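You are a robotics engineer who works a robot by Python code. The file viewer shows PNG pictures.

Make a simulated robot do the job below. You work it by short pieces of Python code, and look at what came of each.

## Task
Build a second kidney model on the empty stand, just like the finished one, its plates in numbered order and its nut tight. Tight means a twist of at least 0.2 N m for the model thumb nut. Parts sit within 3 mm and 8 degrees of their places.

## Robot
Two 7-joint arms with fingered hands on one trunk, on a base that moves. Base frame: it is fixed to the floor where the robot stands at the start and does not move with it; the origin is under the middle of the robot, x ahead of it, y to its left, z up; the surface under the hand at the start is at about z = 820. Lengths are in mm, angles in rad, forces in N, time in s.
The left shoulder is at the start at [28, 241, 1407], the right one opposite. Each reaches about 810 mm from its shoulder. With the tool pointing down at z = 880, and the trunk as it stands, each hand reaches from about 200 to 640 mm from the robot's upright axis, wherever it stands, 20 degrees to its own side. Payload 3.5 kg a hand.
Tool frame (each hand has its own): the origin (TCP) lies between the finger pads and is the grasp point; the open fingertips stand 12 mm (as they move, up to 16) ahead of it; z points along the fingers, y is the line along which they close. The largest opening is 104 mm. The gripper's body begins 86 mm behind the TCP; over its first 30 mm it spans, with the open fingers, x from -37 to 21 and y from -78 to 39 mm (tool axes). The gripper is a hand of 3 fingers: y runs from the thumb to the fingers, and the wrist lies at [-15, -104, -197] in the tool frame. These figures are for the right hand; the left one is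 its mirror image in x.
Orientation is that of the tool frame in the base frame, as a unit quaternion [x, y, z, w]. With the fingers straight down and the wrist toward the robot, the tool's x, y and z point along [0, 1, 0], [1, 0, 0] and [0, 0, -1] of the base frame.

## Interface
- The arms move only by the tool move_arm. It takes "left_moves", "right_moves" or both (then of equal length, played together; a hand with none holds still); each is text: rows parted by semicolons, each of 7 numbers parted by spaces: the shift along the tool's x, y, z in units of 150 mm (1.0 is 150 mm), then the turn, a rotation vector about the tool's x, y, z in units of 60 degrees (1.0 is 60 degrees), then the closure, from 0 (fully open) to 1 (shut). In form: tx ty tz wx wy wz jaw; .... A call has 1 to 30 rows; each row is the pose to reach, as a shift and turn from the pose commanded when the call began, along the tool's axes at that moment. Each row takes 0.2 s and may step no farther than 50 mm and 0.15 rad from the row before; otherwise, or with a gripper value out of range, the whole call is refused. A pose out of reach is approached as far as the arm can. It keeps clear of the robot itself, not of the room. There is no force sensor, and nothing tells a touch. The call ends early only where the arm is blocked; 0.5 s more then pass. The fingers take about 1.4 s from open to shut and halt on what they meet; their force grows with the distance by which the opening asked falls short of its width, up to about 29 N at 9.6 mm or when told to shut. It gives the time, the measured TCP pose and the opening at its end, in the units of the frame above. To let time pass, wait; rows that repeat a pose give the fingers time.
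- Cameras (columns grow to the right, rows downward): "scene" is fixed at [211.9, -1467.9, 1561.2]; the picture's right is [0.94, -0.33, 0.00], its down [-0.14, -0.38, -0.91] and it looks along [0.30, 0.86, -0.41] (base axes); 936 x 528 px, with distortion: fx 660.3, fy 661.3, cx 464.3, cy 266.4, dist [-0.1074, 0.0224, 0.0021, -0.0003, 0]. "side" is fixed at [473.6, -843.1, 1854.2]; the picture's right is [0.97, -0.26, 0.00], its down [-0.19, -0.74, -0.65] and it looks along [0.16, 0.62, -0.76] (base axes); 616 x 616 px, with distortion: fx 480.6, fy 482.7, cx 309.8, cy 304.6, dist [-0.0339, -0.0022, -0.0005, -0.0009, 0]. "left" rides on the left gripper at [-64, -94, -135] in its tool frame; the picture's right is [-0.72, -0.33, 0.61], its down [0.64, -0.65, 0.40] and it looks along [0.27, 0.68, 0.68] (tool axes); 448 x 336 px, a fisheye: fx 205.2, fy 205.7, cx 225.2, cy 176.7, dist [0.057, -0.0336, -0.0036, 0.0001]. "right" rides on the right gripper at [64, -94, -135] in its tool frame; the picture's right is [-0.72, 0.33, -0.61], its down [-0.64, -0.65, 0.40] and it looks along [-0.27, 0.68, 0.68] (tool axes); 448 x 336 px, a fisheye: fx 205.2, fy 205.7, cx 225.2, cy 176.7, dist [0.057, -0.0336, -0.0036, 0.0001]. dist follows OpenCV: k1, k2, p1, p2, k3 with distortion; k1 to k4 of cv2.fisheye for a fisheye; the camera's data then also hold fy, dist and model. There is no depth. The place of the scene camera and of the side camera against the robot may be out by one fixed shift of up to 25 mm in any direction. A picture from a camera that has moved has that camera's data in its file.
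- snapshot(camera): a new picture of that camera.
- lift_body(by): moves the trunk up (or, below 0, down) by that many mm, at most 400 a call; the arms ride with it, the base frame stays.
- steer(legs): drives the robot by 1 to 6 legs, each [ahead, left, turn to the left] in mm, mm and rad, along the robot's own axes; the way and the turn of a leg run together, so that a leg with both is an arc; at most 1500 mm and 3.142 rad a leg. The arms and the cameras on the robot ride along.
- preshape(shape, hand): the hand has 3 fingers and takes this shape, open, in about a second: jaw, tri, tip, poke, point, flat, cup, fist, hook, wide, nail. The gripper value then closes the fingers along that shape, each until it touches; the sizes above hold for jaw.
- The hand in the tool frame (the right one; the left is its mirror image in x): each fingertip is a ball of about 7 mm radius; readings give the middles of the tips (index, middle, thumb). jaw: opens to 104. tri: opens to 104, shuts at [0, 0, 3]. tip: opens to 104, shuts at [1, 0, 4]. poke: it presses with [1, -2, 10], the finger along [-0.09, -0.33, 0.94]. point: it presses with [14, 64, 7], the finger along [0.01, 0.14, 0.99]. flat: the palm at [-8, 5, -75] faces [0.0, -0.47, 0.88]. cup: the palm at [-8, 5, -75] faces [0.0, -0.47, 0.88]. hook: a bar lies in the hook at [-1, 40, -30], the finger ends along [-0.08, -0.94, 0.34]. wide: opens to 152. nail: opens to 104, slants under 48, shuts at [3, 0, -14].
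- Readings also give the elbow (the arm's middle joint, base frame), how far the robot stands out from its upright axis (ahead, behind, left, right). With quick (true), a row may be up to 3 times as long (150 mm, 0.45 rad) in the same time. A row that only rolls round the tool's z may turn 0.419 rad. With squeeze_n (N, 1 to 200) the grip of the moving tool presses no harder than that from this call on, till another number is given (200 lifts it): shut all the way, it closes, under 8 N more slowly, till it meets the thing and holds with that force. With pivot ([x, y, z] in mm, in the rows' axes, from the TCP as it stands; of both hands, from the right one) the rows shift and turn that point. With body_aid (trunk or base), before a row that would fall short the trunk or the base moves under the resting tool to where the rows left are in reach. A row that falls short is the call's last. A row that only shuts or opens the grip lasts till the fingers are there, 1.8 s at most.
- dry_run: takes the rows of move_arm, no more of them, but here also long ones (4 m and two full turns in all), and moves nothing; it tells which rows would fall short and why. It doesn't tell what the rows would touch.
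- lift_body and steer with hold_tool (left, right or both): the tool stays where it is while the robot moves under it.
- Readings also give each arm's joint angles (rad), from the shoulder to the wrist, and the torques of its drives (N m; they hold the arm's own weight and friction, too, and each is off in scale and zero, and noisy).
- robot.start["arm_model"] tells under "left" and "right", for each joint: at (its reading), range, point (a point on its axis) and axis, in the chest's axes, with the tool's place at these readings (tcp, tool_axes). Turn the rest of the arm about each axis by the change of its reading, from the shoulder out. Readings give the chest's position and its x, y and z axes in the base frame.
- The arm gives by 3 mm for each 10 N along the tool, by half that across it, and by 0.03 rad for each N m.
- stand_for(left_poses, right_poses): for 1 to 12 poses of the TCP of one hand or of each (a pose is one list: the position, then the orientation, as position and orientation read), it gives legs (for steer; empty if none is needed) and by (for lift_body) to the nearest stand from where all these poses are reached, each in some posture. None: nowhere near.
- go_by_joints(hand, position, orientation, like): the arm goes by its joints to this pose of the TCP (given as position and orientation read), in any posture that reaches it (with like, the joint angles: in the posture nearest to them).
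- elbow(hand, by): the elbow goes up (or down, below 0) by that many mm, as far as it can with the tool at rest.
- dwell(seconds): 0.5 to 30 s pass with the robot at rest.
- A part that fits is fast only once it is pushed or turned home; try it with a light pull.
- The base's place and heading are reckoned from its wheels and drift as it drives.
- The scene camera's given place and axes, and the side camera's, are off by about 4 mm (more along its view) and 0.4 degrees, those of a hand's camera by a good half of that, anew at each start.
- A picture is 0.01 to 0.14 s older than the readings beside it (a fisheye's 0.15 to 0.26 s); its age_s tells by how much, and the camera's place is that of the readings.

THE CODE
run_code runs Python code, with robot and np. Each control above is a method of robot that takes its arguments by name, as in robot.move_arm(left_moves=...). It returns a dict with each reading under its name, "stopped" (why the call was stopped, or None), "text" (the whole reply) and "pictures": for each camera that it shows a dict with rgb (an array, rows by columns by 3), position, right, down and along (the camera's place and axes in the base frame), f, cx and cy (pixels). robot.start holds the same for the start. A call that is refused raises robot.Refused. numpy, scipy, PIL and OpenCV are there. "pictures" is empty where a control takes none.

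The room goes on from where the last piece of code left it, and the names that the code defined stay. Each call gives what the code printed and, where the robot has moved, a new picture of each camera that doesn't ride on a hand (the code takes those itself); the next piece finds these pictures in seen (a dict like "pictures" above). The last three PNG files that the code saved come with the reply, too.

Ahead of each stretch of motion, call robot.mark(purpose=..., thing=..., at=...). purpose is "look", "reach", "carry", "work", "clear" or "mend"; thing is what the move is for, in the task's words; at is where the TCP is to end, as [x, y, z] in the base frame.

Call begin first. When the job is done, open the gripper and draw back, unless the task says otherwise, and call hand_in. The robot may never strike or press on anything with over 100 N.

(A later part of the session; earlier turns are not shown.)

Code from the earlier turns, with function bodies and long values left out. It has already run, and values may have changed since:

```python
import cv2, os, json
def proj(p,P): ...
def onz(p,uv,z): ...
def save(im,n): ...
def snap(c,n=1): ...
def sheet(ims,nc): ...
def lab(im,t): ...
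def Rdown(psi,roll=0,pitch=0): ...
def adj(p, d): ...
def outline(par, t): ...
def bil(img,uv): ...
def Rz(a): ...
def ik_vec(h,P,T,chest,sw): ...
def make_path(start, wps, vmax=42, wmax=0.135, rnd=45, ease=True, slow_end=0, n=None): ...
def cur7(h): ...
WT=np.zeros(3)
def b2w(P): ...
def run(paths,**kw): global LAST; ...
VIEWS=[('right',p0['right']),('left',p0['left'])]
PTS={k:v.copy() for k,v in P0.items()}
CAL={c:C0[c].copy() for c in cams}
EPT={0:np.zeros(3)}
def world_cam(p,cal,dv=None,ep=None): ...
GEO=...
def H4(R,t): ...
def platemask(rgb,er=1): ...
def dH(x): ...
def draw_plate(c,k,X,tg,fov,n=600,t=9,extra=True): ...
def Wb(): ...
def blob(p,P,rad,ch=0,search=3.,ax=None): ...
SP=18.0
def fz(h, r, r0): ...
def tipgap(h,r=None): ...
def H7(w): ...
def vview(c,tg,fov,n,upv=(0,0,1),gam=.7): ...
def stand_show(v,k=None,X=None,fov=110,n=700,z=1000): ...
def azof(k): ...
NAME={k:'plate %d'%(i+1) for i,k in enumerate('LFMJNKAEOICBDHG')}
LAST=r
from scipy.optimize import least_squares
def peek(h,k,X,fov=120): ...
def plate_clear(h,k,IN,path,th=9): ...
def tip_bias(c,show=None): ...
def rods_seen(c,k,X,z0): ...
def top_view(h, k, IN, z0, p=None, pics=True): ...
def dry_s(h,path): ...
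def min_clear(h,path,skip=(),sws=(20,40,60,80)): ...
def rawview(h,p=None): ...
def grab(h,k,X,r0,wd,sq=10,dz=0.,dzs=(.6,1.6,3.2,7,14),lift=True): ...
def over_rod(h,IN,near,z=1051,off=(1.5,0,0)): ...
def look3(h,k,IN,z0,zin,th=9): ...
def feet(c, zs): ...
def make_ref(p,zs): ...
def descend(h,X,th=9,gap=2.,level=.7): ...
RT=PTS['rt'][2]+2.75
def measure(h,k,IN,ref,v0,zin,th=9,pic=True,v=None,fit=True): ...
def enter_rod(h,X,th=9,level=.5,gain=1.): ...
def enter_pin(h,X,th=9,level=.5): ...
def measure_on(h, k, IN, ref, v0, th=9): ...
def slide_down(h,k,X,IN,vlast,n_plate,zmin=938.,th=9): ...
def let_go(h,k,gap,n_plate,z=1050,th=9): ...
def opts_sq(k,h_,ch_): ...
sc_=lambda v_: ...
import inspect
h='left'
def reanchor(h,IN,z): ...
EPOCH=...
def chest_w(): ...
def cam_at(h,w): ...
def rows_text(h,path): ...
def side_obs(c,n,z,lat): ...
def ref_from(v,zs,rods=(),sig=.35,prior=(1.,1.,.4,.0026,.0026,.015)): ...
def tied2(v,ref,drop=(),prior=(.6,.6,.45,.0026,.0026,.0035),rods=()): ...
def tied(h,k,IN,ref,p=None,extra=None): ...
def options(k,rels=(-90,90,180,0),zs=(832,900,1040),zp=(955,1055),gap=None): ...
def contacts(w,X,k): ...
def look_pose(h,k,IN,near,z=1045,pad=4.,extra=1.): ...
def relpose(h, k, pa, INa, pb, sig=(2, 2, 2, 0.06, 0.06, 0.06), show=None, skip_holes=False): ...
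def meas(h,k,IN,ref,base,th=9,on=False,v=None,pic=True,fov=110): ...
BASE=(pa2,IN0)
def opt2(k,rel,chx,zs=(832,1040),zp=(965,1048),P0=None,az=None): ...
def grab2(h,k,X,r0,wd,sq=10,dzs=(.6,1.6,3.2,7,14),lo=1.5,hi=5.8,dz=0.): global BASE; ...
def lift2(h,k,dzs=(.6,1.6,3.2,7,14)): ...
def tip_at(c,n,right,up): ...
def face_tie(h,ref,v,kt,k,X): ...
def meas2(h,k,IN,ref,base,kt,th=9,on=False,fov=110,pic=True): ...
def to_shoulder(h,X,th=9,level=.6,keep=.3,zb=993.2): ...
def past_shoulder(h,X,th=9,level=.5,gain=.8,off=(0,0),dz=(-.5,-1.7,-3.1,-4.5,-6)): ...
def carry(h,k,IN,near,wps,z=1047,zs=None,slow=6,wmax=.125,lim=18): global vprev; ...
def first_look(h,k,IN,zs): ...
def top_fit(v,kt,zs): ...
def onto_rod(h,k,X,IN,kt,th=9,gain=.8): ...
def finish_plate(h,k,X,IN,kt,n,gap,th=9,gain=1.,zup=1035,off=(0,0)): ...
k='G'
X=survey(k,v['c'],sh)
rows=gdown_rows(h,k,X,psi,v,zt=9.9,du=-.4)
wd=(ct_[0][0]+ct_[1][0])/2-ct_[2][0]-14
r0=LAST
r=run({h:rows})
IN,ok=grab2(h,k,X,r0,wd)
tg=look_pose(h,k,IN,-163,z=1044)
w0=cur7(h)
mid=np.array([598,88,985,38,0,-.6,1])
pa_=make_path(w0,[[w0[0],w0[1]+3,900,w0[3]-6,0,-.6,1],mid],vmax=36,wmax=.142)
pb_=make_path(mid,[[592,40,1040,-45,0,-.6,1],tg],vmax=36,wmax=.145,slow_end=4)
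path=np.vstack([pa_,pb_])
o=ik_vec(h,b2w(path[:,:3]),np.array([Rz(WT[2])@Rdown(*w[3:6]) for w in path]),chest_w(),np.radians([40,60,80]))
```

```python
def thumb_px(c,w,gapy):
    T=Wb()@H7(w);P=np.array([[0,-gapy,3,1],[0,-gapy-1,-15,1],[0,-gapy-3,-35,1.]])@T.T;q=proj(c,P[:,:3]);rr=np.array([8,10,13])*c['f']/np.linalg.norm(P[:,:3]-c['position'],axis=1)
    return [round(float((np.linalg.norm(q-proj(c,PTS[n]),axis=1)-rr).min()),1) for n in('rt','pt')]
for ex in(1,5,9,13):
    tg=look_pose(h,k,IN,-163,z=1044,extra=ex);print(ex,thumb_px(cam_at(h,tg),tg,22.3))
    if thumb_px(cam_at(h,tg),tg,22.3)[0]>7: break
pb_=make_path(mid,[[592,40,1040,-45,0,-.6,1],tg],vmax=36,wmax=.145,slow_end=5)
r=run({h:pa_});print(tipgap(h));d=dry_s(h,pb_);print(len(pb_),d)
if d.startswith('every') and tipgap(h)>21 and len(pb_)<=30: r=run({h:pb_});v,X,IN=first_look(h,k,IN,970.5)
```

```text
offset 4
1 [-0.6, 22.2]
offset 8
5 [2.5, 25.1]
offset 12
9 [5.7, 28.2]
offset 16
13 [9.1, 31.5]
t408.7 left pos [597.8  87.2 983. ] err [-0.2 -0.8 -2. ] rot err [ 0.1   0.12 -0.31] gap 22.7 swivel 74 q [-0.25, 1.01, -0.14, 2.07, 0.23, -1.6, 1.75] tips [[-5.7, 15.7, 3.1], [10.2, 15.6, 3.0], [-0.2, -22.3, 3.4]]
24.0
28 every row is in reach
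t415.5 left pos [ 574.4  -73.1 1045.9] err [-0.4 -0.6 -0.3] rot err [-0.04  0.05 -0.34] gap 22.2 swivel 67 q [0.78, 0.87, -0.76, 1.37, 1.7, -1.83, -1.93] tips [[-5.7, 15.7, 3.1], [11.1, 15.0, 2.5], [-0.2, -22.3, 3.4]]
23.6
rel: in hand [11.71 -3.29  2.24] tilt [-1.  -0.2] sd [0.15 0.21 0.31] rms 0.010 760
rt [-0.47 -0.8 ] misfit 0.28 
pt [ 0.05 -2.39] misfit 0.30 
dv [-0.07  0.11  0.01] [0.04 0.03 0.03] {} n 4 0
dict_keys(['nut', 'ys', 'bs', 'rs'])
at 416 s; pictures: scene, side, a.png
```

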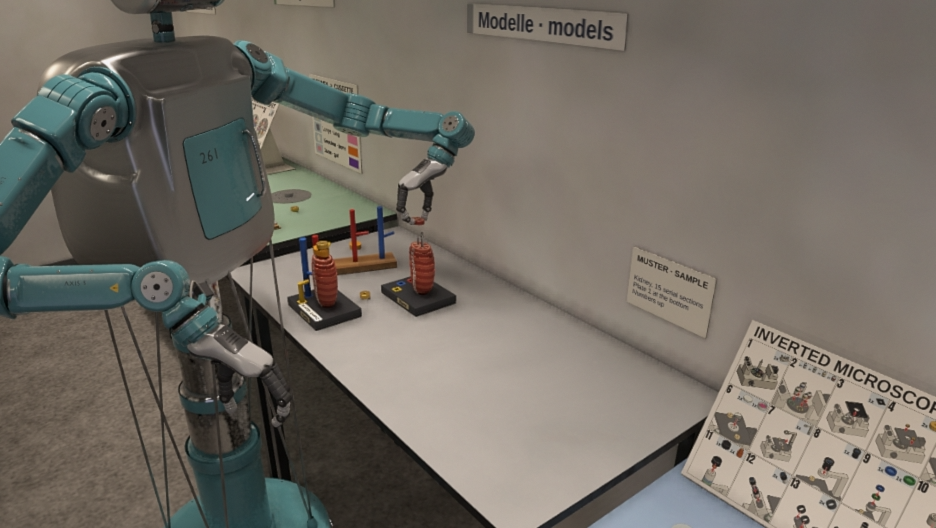

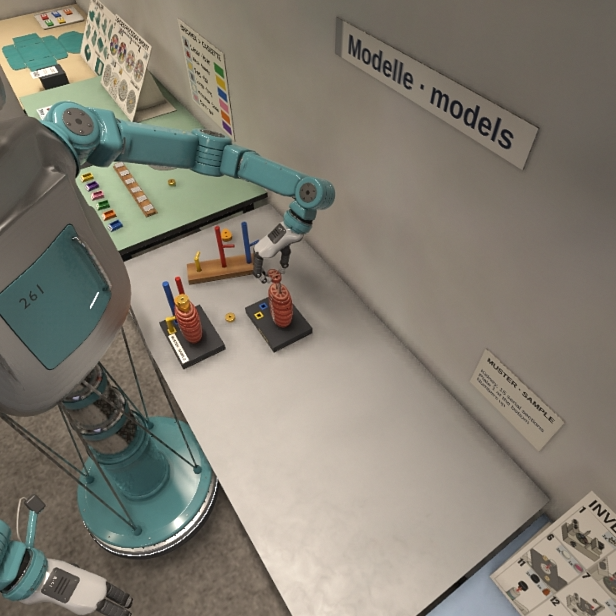

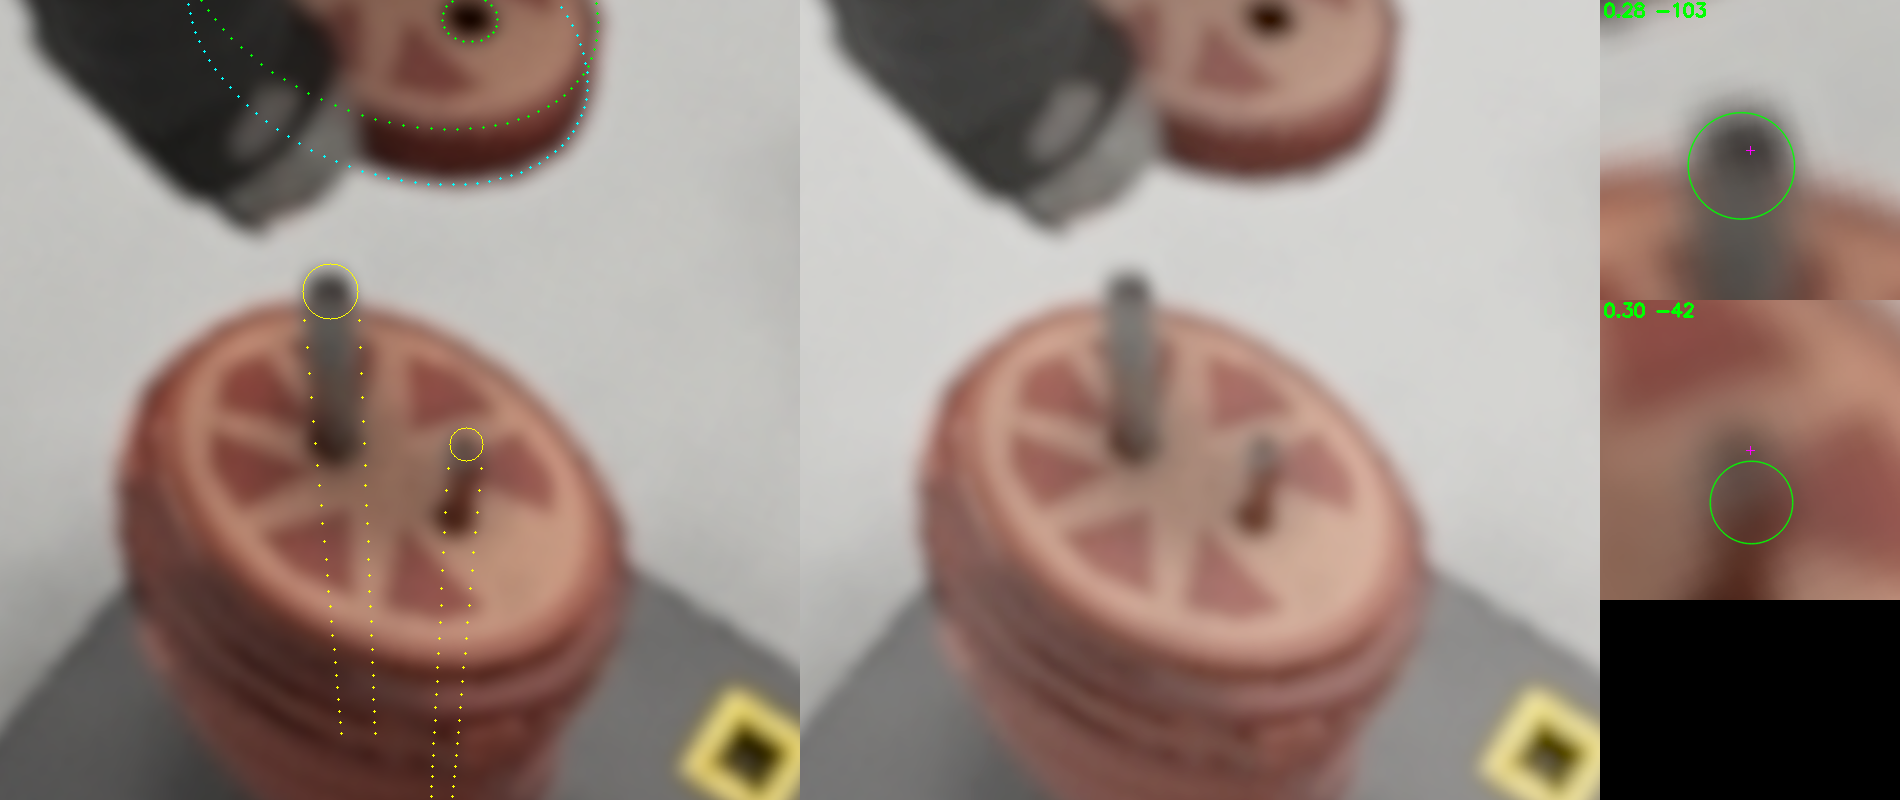

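```python
relpose.__defaults__=((2,2,.35,.02,.02,.06),None,False)
c0=world_cam(v['p'],CAL[h],None,EPT[EPOCH]);v['obs']['rt']=tip_at(c0,'rt',-.47,-.7)
REF=ref_from(v,970.5,prior=(.8,.8,.4,.0026,.0026,.005));top_fit(REF,'H',970.5)
v,X,IN=meas(h,k,IN,REF,BASE,v=REF,pic=False)
r=descend(h,X,gap=2.8,level=.5);v,X,IN=meas2(h,k,IN,REF,BASE,'H',fov=80)
```

```text
dv [-0.71 -0.18  0.23] [ 0.09 -0.08 -0.09] {} n 5 0
feet [ 0.15 -0.67] [ 0.23 -0.85]
top plate [ 0.19 -0.52  0.02] [ 1.5  0.  -1. ]
rel: in hand [11.57 -3.51  1.96] tilt [-0.8  0.2] sd [0.12 0.17 0.24] rms 0.010 760
hole - rod [ -9.23 -13.48  27.74] pin hole - pin [ -9.01 -13.47  43.82] turn [-2.1  0.3 -0.7] tool-cmd [-0.6 -0.3 -0. ]
t417.0 left pos [ 583.7  -60.3 1020.3] err [-0.  -0.9 -1.2] rot err [ 0.03 -0.21 -0.3 ] gap 22.2 swivel 68 q [0.77, 0.86, -0.78, 1.28, 1.65, -1.81, -2.0] tips [[-5.7, 15.7, 3.1], [11.1, 15.0, 2.5], [-0.2, -22.3, 3.4]]
dv [0.07 0.06 0.23] [ 0.1  -0.17 -0.26] {'rf': [0.8, -0.2]} n 6 0
face tie px [-0.08 -0.03] n 1627 rms 0.019
dv [0.11 0.1  0.16] [ 0.09 -0.16 -0.25] {'rf': [0.8, -0.2]} n 7 0
rel: in hand [11.54 -3.51  1.88] tilt [-1.1 -0.1] sd [0.11 0.16 0.22] rms 0.010 743
hole - rod [ 0.46 -0.61  2.56] pin hole - pin [ 0.54 -0.64 18.84] turn [-1.4  0.2 -0.2] tool-cmd [-0.1 -0.7 -0.4]
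at 417 s; pictures: scene, side, a.png
```

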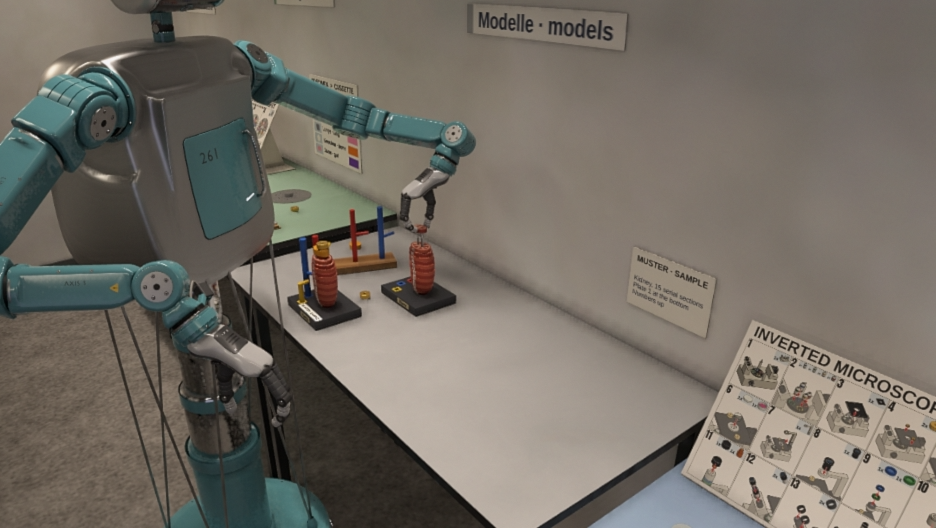

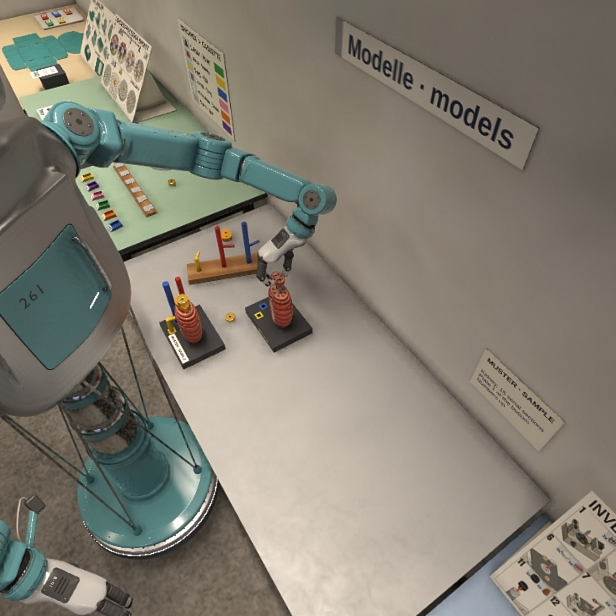

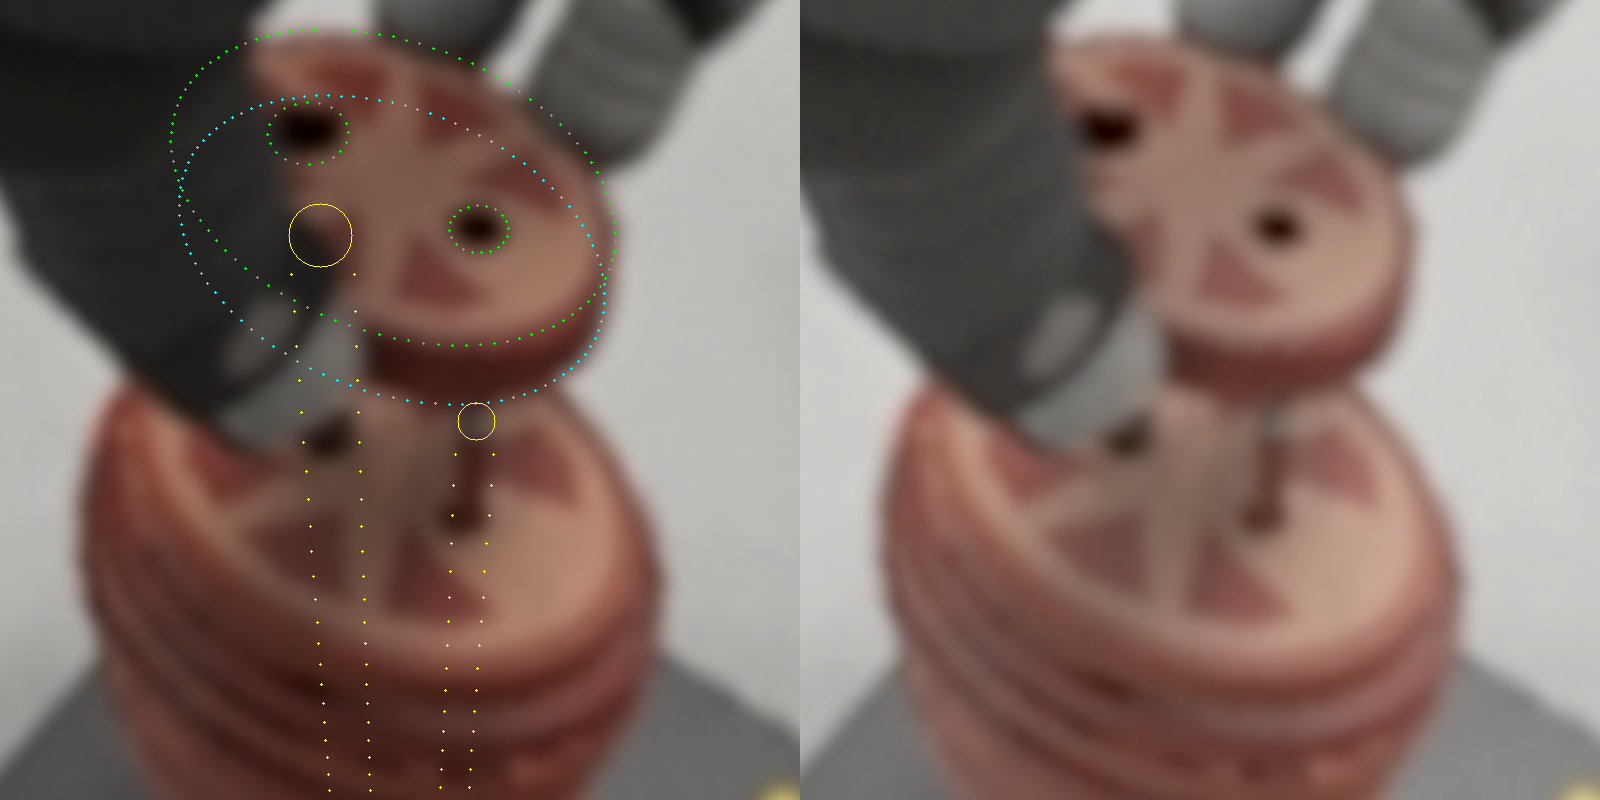

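```python
def segdist(q,a,b):
    t=np.clip((q-a)@(b-a)/max((b-a)@(b-a),1e-6),0,1);return np.linalg.norm(q-a-t[:,None]*(b-a),axis=1)
def relpose(h,k,pa,INa,pb,sig=(2,2,.35,.02,.02,.06),show=None,skip_holes=False):
    ca=world_cam(pa,CAL[h],None,EPT[EPOCH]);cb=world_cam(pb,CAL[h],None,EPT[EPOCH]);Ta=Wb()@pa['tool'];Tb=Wb()@pb['tool']
    a,b,cc,nd=GEO[k];U,V=np.meshgrid(np.arange(-45,45,.6),np.arange(-30,30,.6));m=((U-cc)/(a/2-1.2-nd*.3))**2+(V/(b/2-1.2))**2<1
    P=np.c_[U[m],V[m],0*U[m],0*U[m]+1];f=lambda p:cv2.GaussianBlur((lambda I:np.log(I[...,1]+8)-np.log(I[...,0]+8))(p['rgb'].astype(np.float32)),(0,0),.6)
    fa,fb=f(pa),f(pb);ua=proj(ca,(P@(Ta@INa).T)[:,:3]);ok=(bil(platemask(pa['rgb'].astype(np.float32),2).astype(np.float32),ua)>.99)&(bil(platemask(pb['rgb'].astype(np.float32),2).astype(np.float32),ua)>.99)
    if skip_holes:
        Xb=Tb@INa;ub=proj(cb,(P@Xb.T)[:,:3])
        for u_,zt_,wd_ in((0,RT,6.5),(SP,991.,5.)):
            Q=(Xb@[u_,0,0,1])[:3]
            if zt_>Q[2]-7: ok&=segdist(ub,proj(cb,Q),proj(cb,np.r_[Q[:2],max(Q[2],zt_)]))>wd_
    P=P[ok];ya=bil(fa,ua[ok]);sig=np.array(sig)
    B=np.c_[np.ones(len(P)),P[:,0]/30,P[:,1]/30,(P[:,0]/30)**2,(P[:,1]/30)**2,P[:,0]*P[:,1]/900];A=np.c_[B,B[:,:3]*ya[:,None]]
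    def res(x):
        yb=bil(fb,proj(cb,(P@(Tb@INa@dH(x)).T)[:,:3]));e=yb-A@np.linalg.lstsq(A,yb,rcond=None)[0];return np.r_[e/.07,x/sig]
    sc=np.array([1,1,1,.03,.03,.03]);o=least_squares(res,np.zeros(6),x_scale=sc,loss='soft_l1',jac=lambda x:np.stack([(res(x+e*.05)-res(x-e*.05))/(.1*e.sum()) for e in np.diag(sc)],1))
    J=INa@dH(o.x);sd=np.sqrt(np.diag(np.linalg.inv(o.jac.T@o.jac)));print('rel: in hand',J[:3,3].round(2),'tilt',np.degrees(J[:2,2]).round(1),'sd',sd[:3].round(2),'rms %.3f'%(o.fun[:-6].std()*.07),len(P));return J
REF['skip']=('rf',);v,X,IN=meas(h,k,IN,REF,BASE,v=v,pic=False)
v,X,IN=onto_rod(h,k,X,IN,'H',gain=.8)
```

```text
rel: in hand [11.64 -3.35  2.  ] tilt [-1.2 -0.1] sd [0.11 0.15 0.22] rms 0.011 1233
hole - rod [ 0.33 -0.77  2.44] pin hole - pin [ 0.47 -0.78 18.7 ] turn [-1.5  0.2 -0.4] tool-cmd [-0.1 -0.7 -0.4]
t418.3 left pos [ 584.1  -60.  1013.4] err [ 0.8 -0.9 -1.6] rot err [-0.03 -0.18 -0.15] gap 21.5 swivel 68 q [0.76, 0.86, -0.78, 1.27, 1.64, -1.8, -2.0] tips [[-5.7, 15.7, 3.1], [10.5, 17.1, 3.5], [1.4, -23.3, 3.2]]
force [-0.3  0.3  0.5]
dv [-0.46 -0.08  0.25] [ 0.02 -0.11 -0.28] {} n 5 0
face tie px [ 0.24 -0.05] n 1421 rms 0.021
dv [-0.43 -0.26  0.35] [ 0.06 -0.12 -0.31] {} n 6 0
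rel: in hand [11.65 -3.33  2.  ] tilt [0.9 1.8] sd [0.1  0.15 0.19] rms 0.011 1129
hole - rod [ 0.05 -0.   -4.28] pin hole - pin [ 0.36  0.04 12.78] turn [ 1.7 -1.2 -1. ] tool-cmd [-0.3 -0.8 -0.5]
t419.4 left pos [ 583.7  -59.1 1004.2] err [ 0.4 -0.2 -0.5] rot err [ 0.13 -0.1  -0.1 ] gap 21.4 swivel 68 q [0.75, 0.84, -0.78, 1.23, 1.65, -1.78, -2.02] tips [[-5.7, 15.7, 3.1], [10.5, 17.1, 3.5], [0.4, -23.2, 2.2]]
force [-0.3 -0.1  1.4]
dv [-0.07 -0.   -0.05] [-0.   -0.03 -0.21] {} n 4 0
face tie px [0.41 0.07] n 1071 rms 0.024
dv [-0.2  -0.25  0.17] [ 0.07 -0.08 -0.26] {} n 5 0
rel: in hand [11.6  -3.26  1.96] tilt [-0.3  1.4] sd [0.1  0.15 0.2 ] rms 0.010 1126
hole - rod [ -0.09   0.1  -13.98] pin hole - pin [-0.24  0.    2.53] turn [-0.5 -0.3  0.6] tool-cmd [-0.3 -0.7  0. ]
at 419 s; pictures: scene, side, a.png
```

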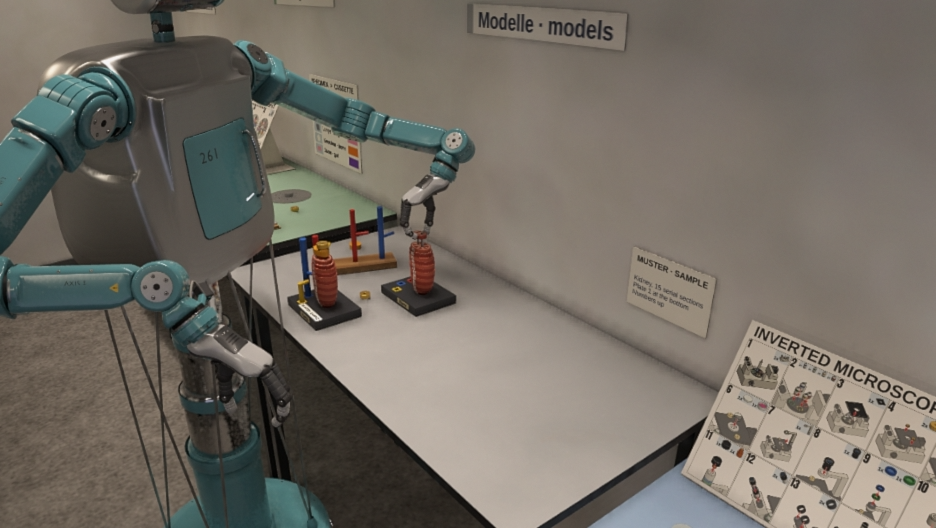

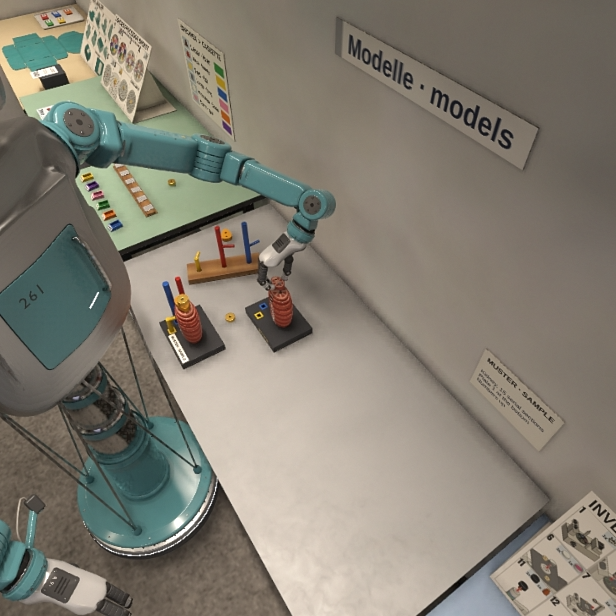

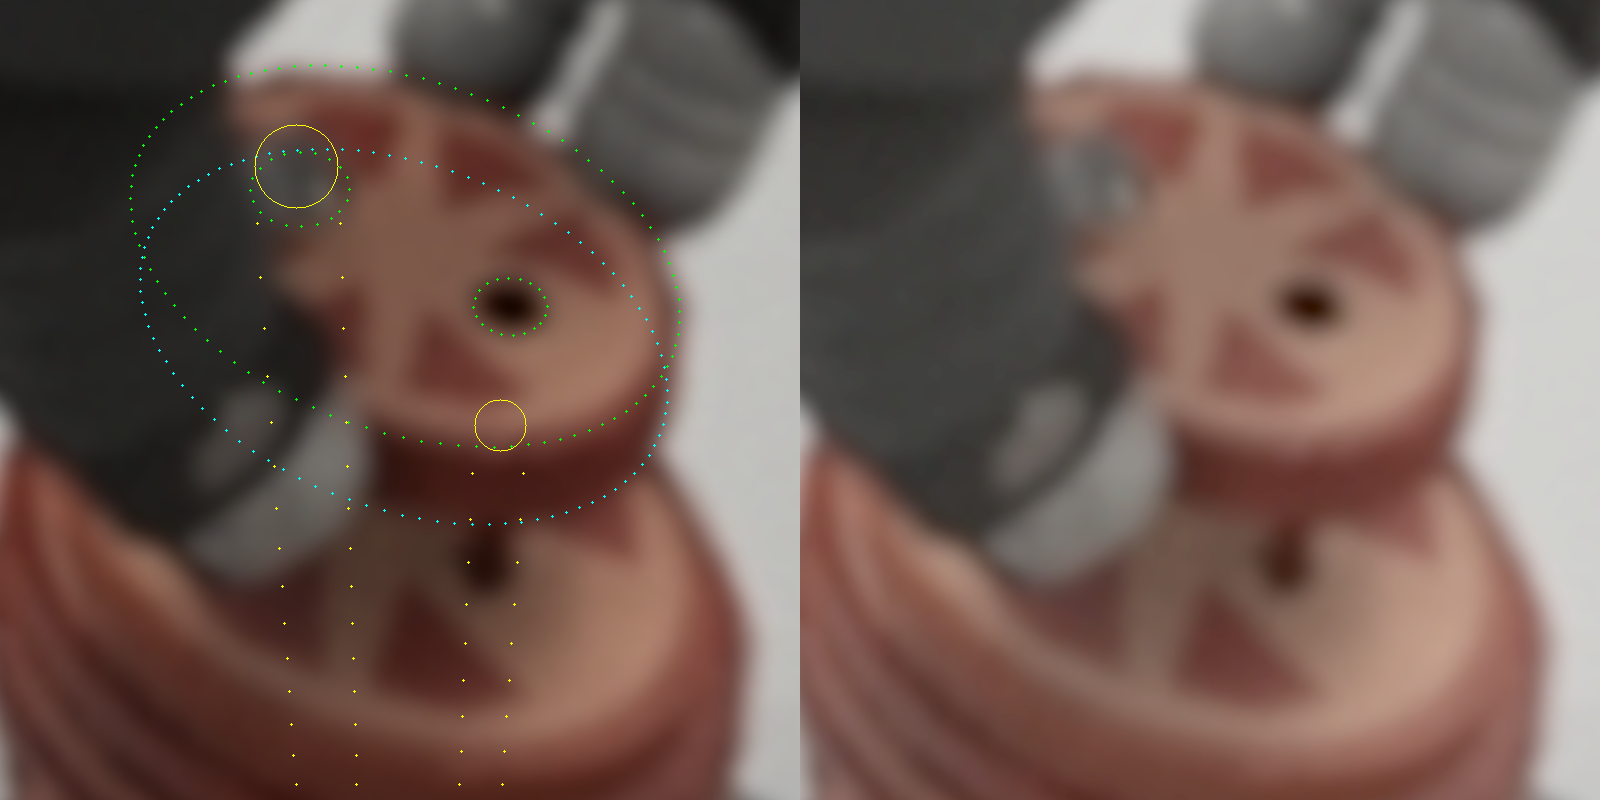

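```python
v,X,IN,p15=finish_plate(h,k,X,IN,'H',15,42,gain=.5,zup=1035)
```

```text
t420.8 left pos [584.  -59.8 997.4] err [ 0.5 -0.8 -1.3] rot err [-0.18 -0.33 -0.01] gap 21.4 swivel 68 q [0.74, 0.83, -0.78, 1.21, 1.63, -1.78, -2.05] tips [[-5.7, 15.7, 3.1], [11.1, 15.8, 3.9], [0.4, -23.2, 2.2]]
force [ 0.8  0.1 -1.1]
dv [-0.18  0.1   0.02] [ 0.02  0.01 -0.24] {} n 4 0
face tie px [0.27 0.35] n 698 rms 0.016
dv [-0.55  0.05  0.17] [ 0.04 -0.09 -0.28] {} n 5 0
rel: in hand [11.3  -3.53  2.06] tilt [0.5 1.2] sd [0.12 0.18 0.22] rms 0.008 908
hole - rod [  0.1    0.4  -20.73] pin hole - pin [-0.1   0.28 -3.96] turn [0.3 0.1 0.7] tool-cmd [-0.4 -0.7 -0.7]
t421.6 left pos [583.3 -58.3 980.8] err [-0.2  0.7 -3. ] rot err [-0.21 -0.17 -0.01] gap 21.4 swivel 68 q [0.74, 0.81, -0.79, 1.17, 1.62, -1.76, -2.08] tips [[-5.7, 15.7, 3.1], [11.1, 15.8, 3.9], [0.4, -23.2, 2.2]]
force [-0.1 -0.3 -0.5] slip (array([ 0.02, -0.06]), np.float64(0.93))
t424.0 left pos [ 583.9  -59.1 1035.6] err [ 0.4 -0.1  0.6] rot err [ 0.02 -0.16 -0.18] gap 40.1 swivel 67 q [0.77, 0.88, -0.75, 1.33, 1.66, -1.83, -1.95] tips [[-5.7, 28.1, 3.8], [11.2, 28.6, 4.2], [0.3, -28.8, 2.7]]
at 424 s; pictures: scene, side, a.png
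```

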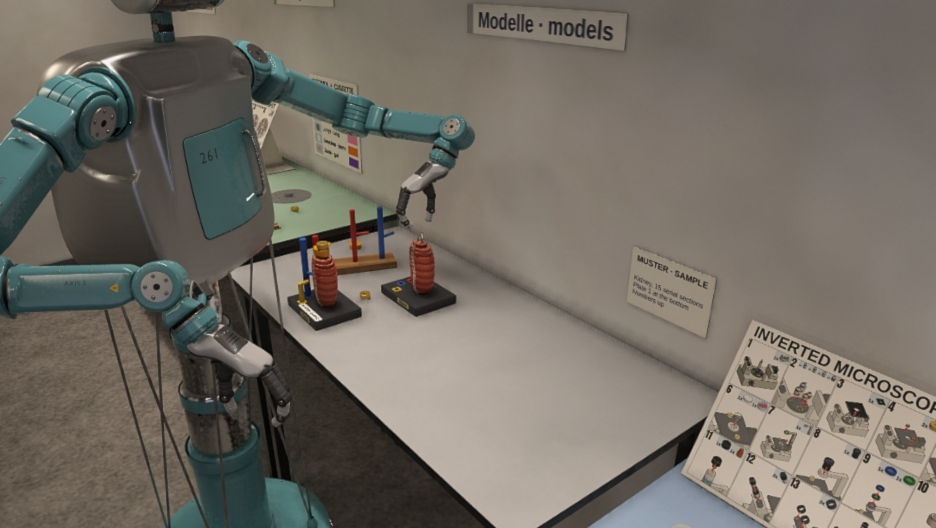

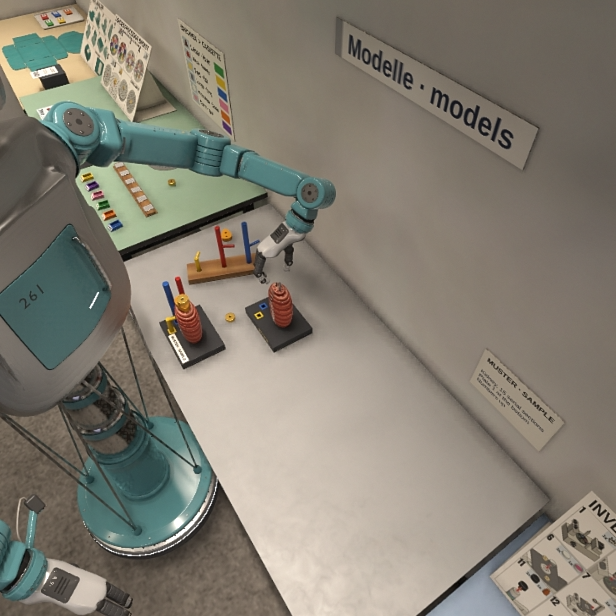

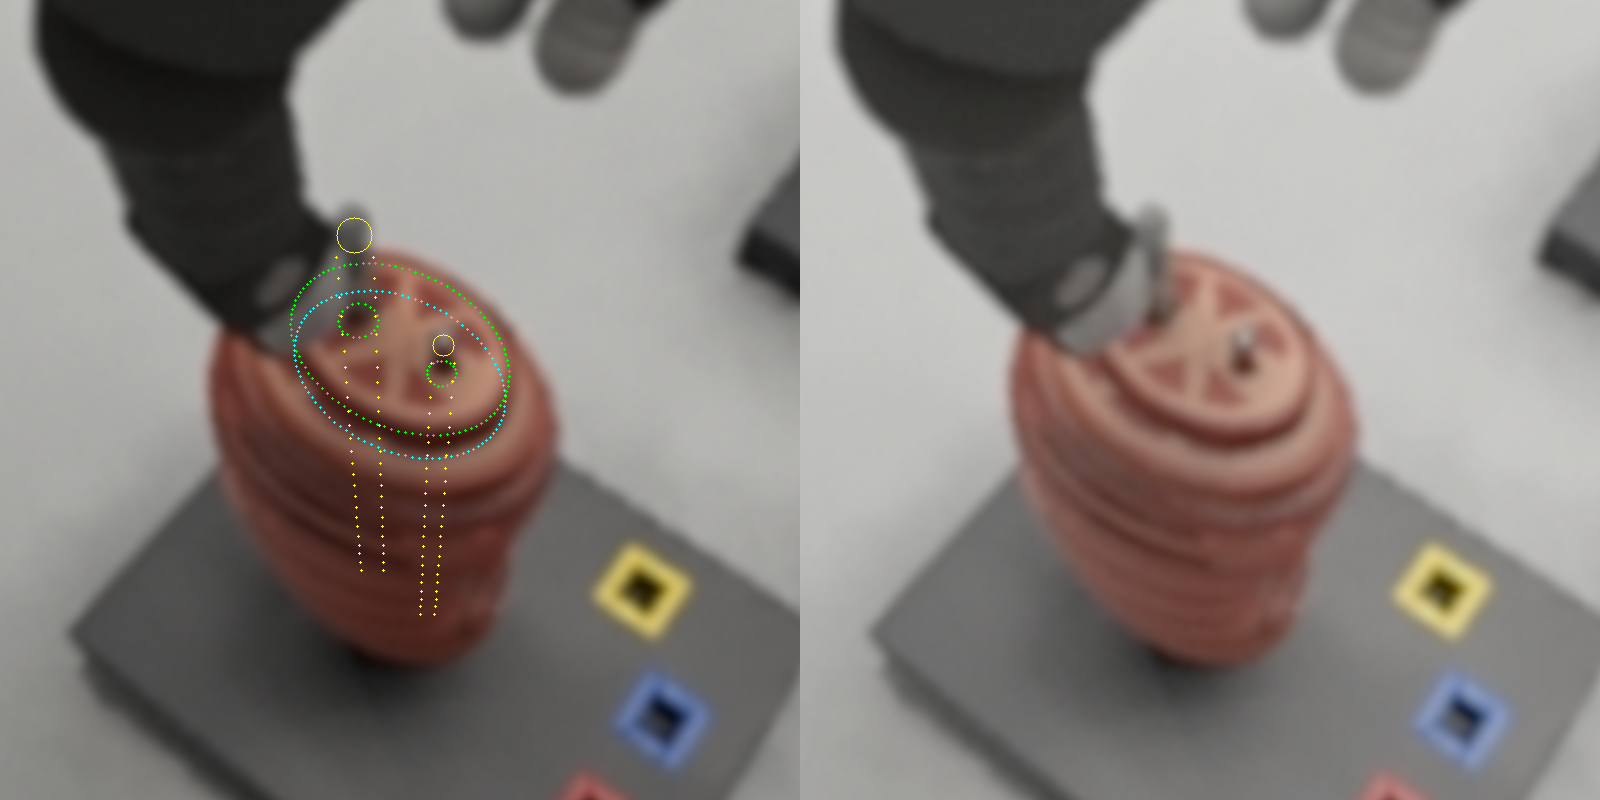

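```python
k='ad';print(PTS['ad'],PTS['adp'],azof(k),GEO[k],NAME.get(k));ims=[]
def best_views(P,n=8,maxd=480,lim=58):
    out=[]
    for i,(h_,p) in enumerate(VIEWS):
        if 'tool' not in p or 'epoch' not in p: continue
        try: c=world_cam(p,CAL[h_],None,EPT[p['epoch']])
        except Exception as e: continue
        a=P-c['position'];d=np.linalg.norm(a);ang=np.degrees(np.arccos(a@c['along']/d));q=proj(c,P)
        if d<maxd and ang<lim and 10<q[1]<326 and 10<q[0]<438: out.append((d,i,h_,c,q))
    return sorted(out,key=lambda x:x[0])
bv=best_views(PTS['ad']);print([(round(x[0]),x[1],x[2],x[4].round().tolist()) for x in bv[:30]])
seen_=[];
for x in bv:
    if all(np.linalg.norm(x[3]['position']-y)>25 for y in seen_) and len(ims)<10: seen_.append(x[3]['position']);ims.append(lab(vview(x[3],PTS['ad']-[0,5,4],80,380),'%d d%d'%(x[1],x[0])))
save(sheet(ims,5),'a.png')
ims=[vview(adj(snap(nm,7),CAL[nm]),P,90,480) for P in(PTS['ad']-[0,5,4],np.r_[360,-70,990.]) for nm in('scene','side')];save(sheet(ims,4),'b.png')
```

```text
[502.699 335.756 833.602] [503.037 317.668 833.618] -88.92915627656647 (46, 36, 6, 0) adrenal gland
[(158, 14, 'left', [393.0, 134.0]), (174, 13, 'left', [390.0, 149.0]), (207, 45, 'left', [252.0, 126.0]), (208, 44, 'left', [251.0, 127.0]), (224, 53, 'left', [227.0, 133.0]), (224, 42, 'left', [262.0, 140.0]), (227, 47, 'left', [266.0, 141.0]), (227, 46, 'left', [266.0, 141.0]), (229, 54, 'left', [234.0, 139.0]), (235, 52, 'left', [238.0, 138.0]), (243, 49, 'left', [190.0, 163.0]), (243, 48, 'left', [190.0, 163.0]), (244, 50, 'left', [190.0, 162.0]), (246, 51, 'left', [164.0, 237.0]), (270, 12, 'left', [353.0, 214.0]), (373, 15, 'left', [357.0, 241.0]), (374, 36, 'left', [306.0, 186.0]), (374, 38, 'left', [306.0, 186.0]), (391, 17, 'left', [316.0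, 233.0]), (392, 144, 'left', [140.0, 156.0]), (393, 145, 'left', [140.0, 156.0]), (396, 146, 'left', [146.0, 160.0]), (397, 147, 'left', [146.0, 160.0]), (397, 143, 'left', [150.0, 160.0]), (406, 236, 'left', [122.0, 186.0]), (408, 237, 'left', [122.0, 186.0]), (411, 238, 'left', [128.0, 189.0]), (411, 239, 'left', [128.0, 189.0]), (414, 235, 'left', [134.0, 189.0]), (447, 10, 'left', [360.0, 237.0])]
at 424 s; pictures: a.png, b.png
```

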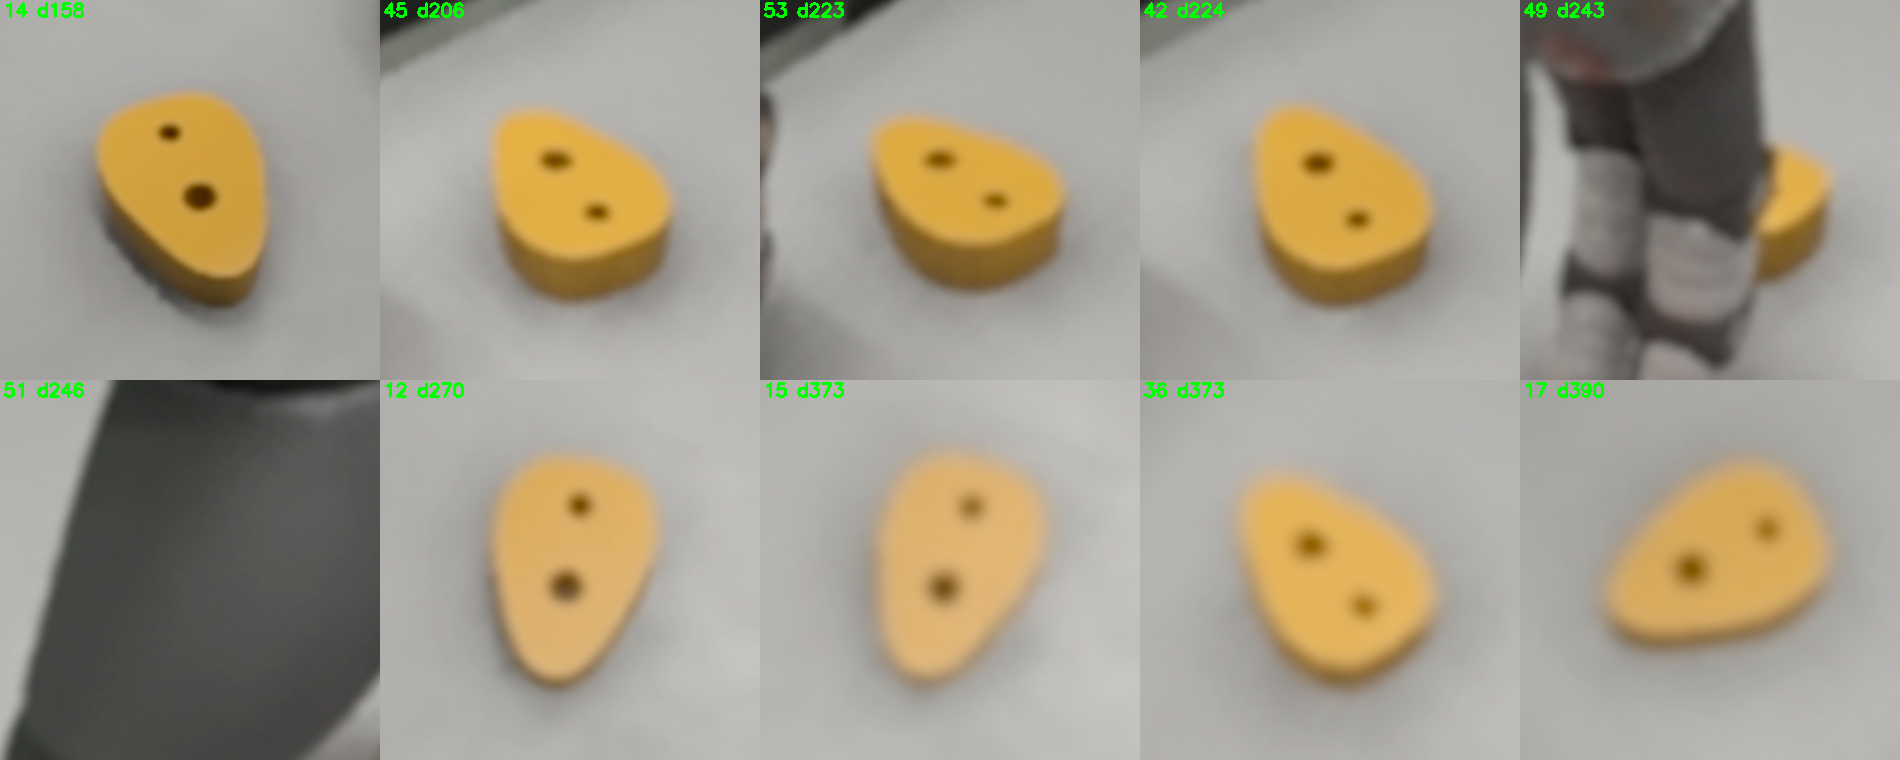

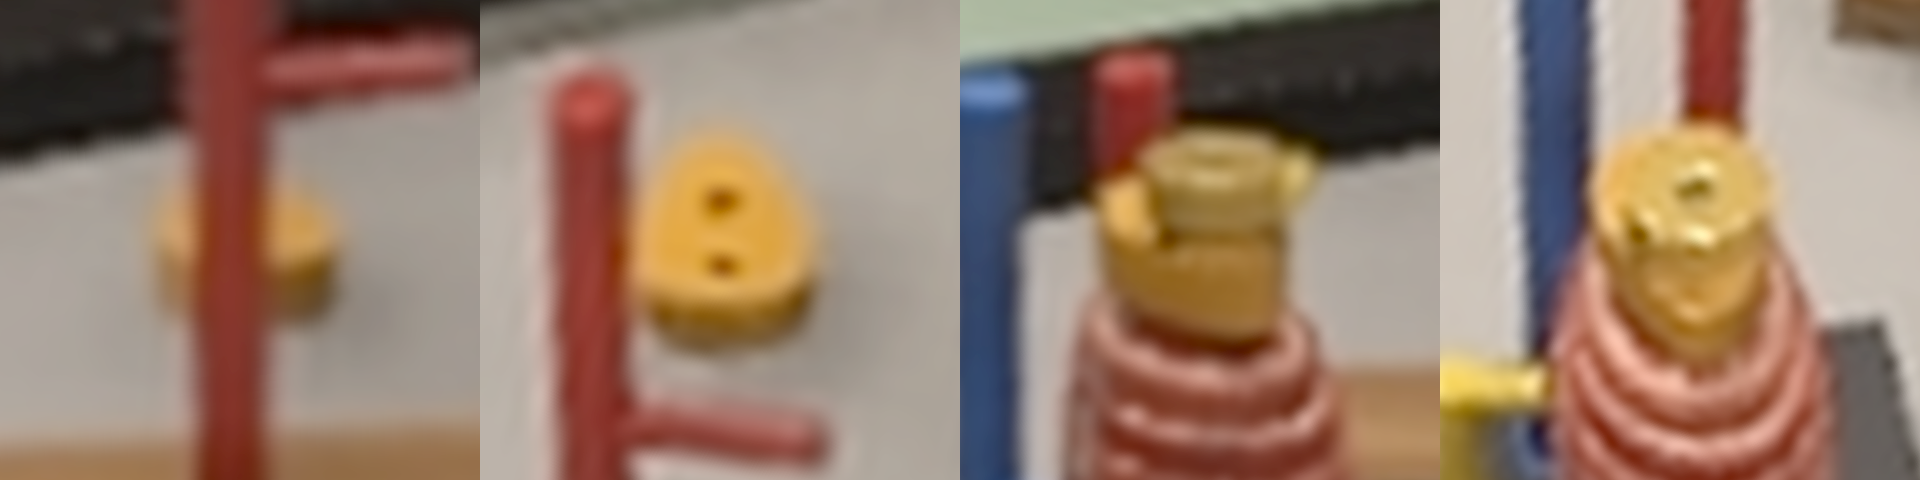

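```python
def ad_outline(c,X,show=None):
    U,V=np.meshgrid(np.arange(-30,40,.25),np.arange(-28,28,.25));P=(np.c_[U.ravel(),V.ravel(),0*U.ravel(),0*U.ravel()+1]@X.T)[:,:3];im=bil(c['rgb'].astype(np.float32),proj(c,P)).reshape(U.shape+(3,))
    s=im[...,0]-im[...,2];ref=np.median(s[(np.abs(U-9)<4)&(np.abs(V)<8)]);m=(s>ref*.55)&(im[...,0]>np.median(im[...,0][(np.abs(U-9)<4)&(np.abs(V)<8)])*.8)
    cs=cv2.findContours(m.astype(np.uint8),cv2.RETR_EXTERNAL,cv2.CHAIN_APPROX_NONE)[0];ct=max(cs,key=len)[:,0];o=np.c_[U[0,ct[:,0]],V[ct[:,1],0]]
    if show is not None:
        q=cv2.resize(np.clip(im,0,255).astype(np.uint8),None,fx=1.7,fy=1.7);cv2.polylines(q,[(ct*1.7).astype(np.int32)],True,(0,0,255),1);show.append(q)
    return o
sh=[];OLS=[]
for x in bv:
    if x[1] in(14,13,12,45,42,15,36,17):
        c=x[3];zt_=833.8;a=onz(c,blob(c,PTS['ad'],3.3,search=2.5)[0],zt_);b=onz(c,blob(c,PTS['adp'],2.4,search=2.5)[0],zt_);az=np.arctan2(*(b-a)[1::-1]);Xa=H4(Rz(az),a);o=ad_outline(c,Xa,sh);OLS.append(o)
        i=np.abs(o[:,1]).argmax();print(x[1],a.round(1),'sp %.1f az %.1f'%(np.linalg.norm(b-a),np.degrees(az)),'u',o[:,0].min(),o[:,0].max(),'v',o[:,1].min(),o[:,1].max(),'widest at',o[o[:,1]>o[:,1].max()-.3,0].mean().round(1),o[o[:,1]<o[:,1].min()+.3,0].mean().round(1))
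save(sheet(sh,4),'a.png');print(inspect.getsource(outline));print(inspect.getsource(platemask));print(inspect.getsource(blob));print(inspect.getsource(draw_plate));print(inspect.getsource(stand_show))
```

```text
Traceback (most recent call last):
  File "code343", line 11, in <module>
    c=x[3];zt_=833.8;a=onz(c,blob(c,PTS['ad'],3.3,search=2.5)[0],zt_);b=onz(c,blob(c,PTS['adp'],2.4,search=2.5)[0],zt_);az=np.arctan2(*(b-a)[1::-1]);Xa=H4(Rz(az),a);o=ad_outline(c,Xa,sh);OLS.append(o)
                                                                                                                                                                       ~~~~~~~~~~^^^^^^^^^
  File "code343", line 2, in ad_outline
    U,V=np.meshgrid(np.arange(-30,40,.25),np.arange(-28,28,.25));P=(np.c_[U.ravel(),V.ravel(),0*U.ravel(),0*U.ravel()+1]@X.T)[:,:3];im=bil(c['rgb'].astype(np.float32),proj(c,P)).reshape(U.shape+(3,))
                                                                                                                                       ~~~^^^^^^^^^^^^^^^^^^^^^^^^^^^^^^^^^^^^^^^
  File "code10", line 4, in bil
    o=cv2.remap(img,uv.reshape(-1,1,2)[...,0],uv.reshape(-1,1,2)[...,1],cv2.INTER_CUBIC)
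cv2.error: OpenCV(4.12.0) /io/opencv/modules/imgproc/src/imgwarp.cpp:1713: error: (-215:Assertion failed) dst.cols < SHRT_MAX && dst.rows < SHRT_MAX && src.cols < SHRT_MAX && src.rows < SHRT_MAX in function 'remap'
at 424 s; pictures: none, as the robot has not moved
```

```python
def ad_outline(c,X,show=None):
    U,V=np.meshgrid(np.arange(-30,40,.25),np.arange(-28,28,.25));P=(np.c_[U.ravel(),V.ravel(),0*U.ravel(),0*U.ravel()+1]@X.T)[:,:3];uv=proj(c,P).reshape(U.shape+(2,)).astype(np.float32);im=cv2.remap(c['rgb'].astype(np.float32),uv[...,0],uv[...,1],cv2.INTER_CUBIC)
    s=im[...,0]-im[...,2];mid=(np.abs(U-9)<4)&(np.abs(V)<8);m=(s>np.median(s[mid])*.55)&(im[...,0]>np.median(im[...,0][mid])*.8)
    cs=cv2.findContours(m.astype(np.uint8),cv2.RETR_EXTERNAL,cv2.CHAIN_APPROX_NONE)[0];ct=max(cs,key=len)[:,0];o=np.c_[U[0,ct[:,0]],V[ct[:,1],0]]
    if show is not None:
        q=cv2.resize(np.clip(im,0,255).astype(np.uint8),None,fx=1.7,fy=1.7);cv2.polylines(q,[(ct*1.7).astype(np.int32)],True,(0,0,255),1);show.append(q)
    return o
sh=[];OLS=[]
for x in bv:
    if x[1] in(14,13,12,45,42,15,36,17):
        c=x[3];zt_=833.8;a=onz(c,blob(c,PTS['ad'],3.3,search=2.5)[0],zt_);b=onz(c,blob(c,PTS['adp'],2.4,search=2.5)[0],zt_);az=np.arctan2(*(b-a)[1::-1]);Xa=H4(Rz(az),a);o=ad_outline(c,Xa,sh);OLS.append(o)
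        i=np.abs(o[:,1]).argmax();print(x[1],a.round(1),'sp %.1f az %.1f'%(np.linalg.norm(b-a),np.degrees(az)),'u',o[:,0].min(),o[:,0].max(),'v',o[:,1].min(),o[:,1].max(),'widest at',o[o[:,1]>o[:,1].max()-.3,0].mean().round(1),o[o[:,1]<o[:,1].min()+.3,0].mean().round(1))
save(sheet(sh,4),'a.png')
```

```text
14 [502.4 335.9 833.8] sp 18.1 az -89.1 u -19.0 28.25 v -16.5 16.75 widest at 12.6 11.8
13 [502.9 335.4 833.8] sp 18.2 az -88.9 u -19.0 28.25 v -16.75 16.75 widest at 12.6 12.2
45 [502.1 336.3 833.8] sp 18.2 az -89.1 u -18.5 28.5 v -16.75 16.5 widest at 12.4 12.0
42 [502.2 335.1 833.8] sp 17.9 az -89.0 u -18.75 28.25 v -16.75 16.5 widest at 12.5 12.9
12 [502.6 335.7 833.8] sp 18.1 az -89.0 u -18.5 28.25 v -16.5 16.75 widest at 12.5 12.0
15 [502.3 335.5 833.8] sp 18.1 az -89.0 u -18.25 28.5 v -16.5 16.5 widest at 11.8 11.2
36 [501.6 336.  833.8] sp 18.0 az -88.5 u -18.25 28.5 v -16.5 16.25 widest at 12.9 12.5
17 [503.3 334.8 833.8] sp 18.3 az -88.5 u -18.25 28.5 v -16.5 16.5 widest at 11.9 12.5
at 424 s; pictures: a.png
```

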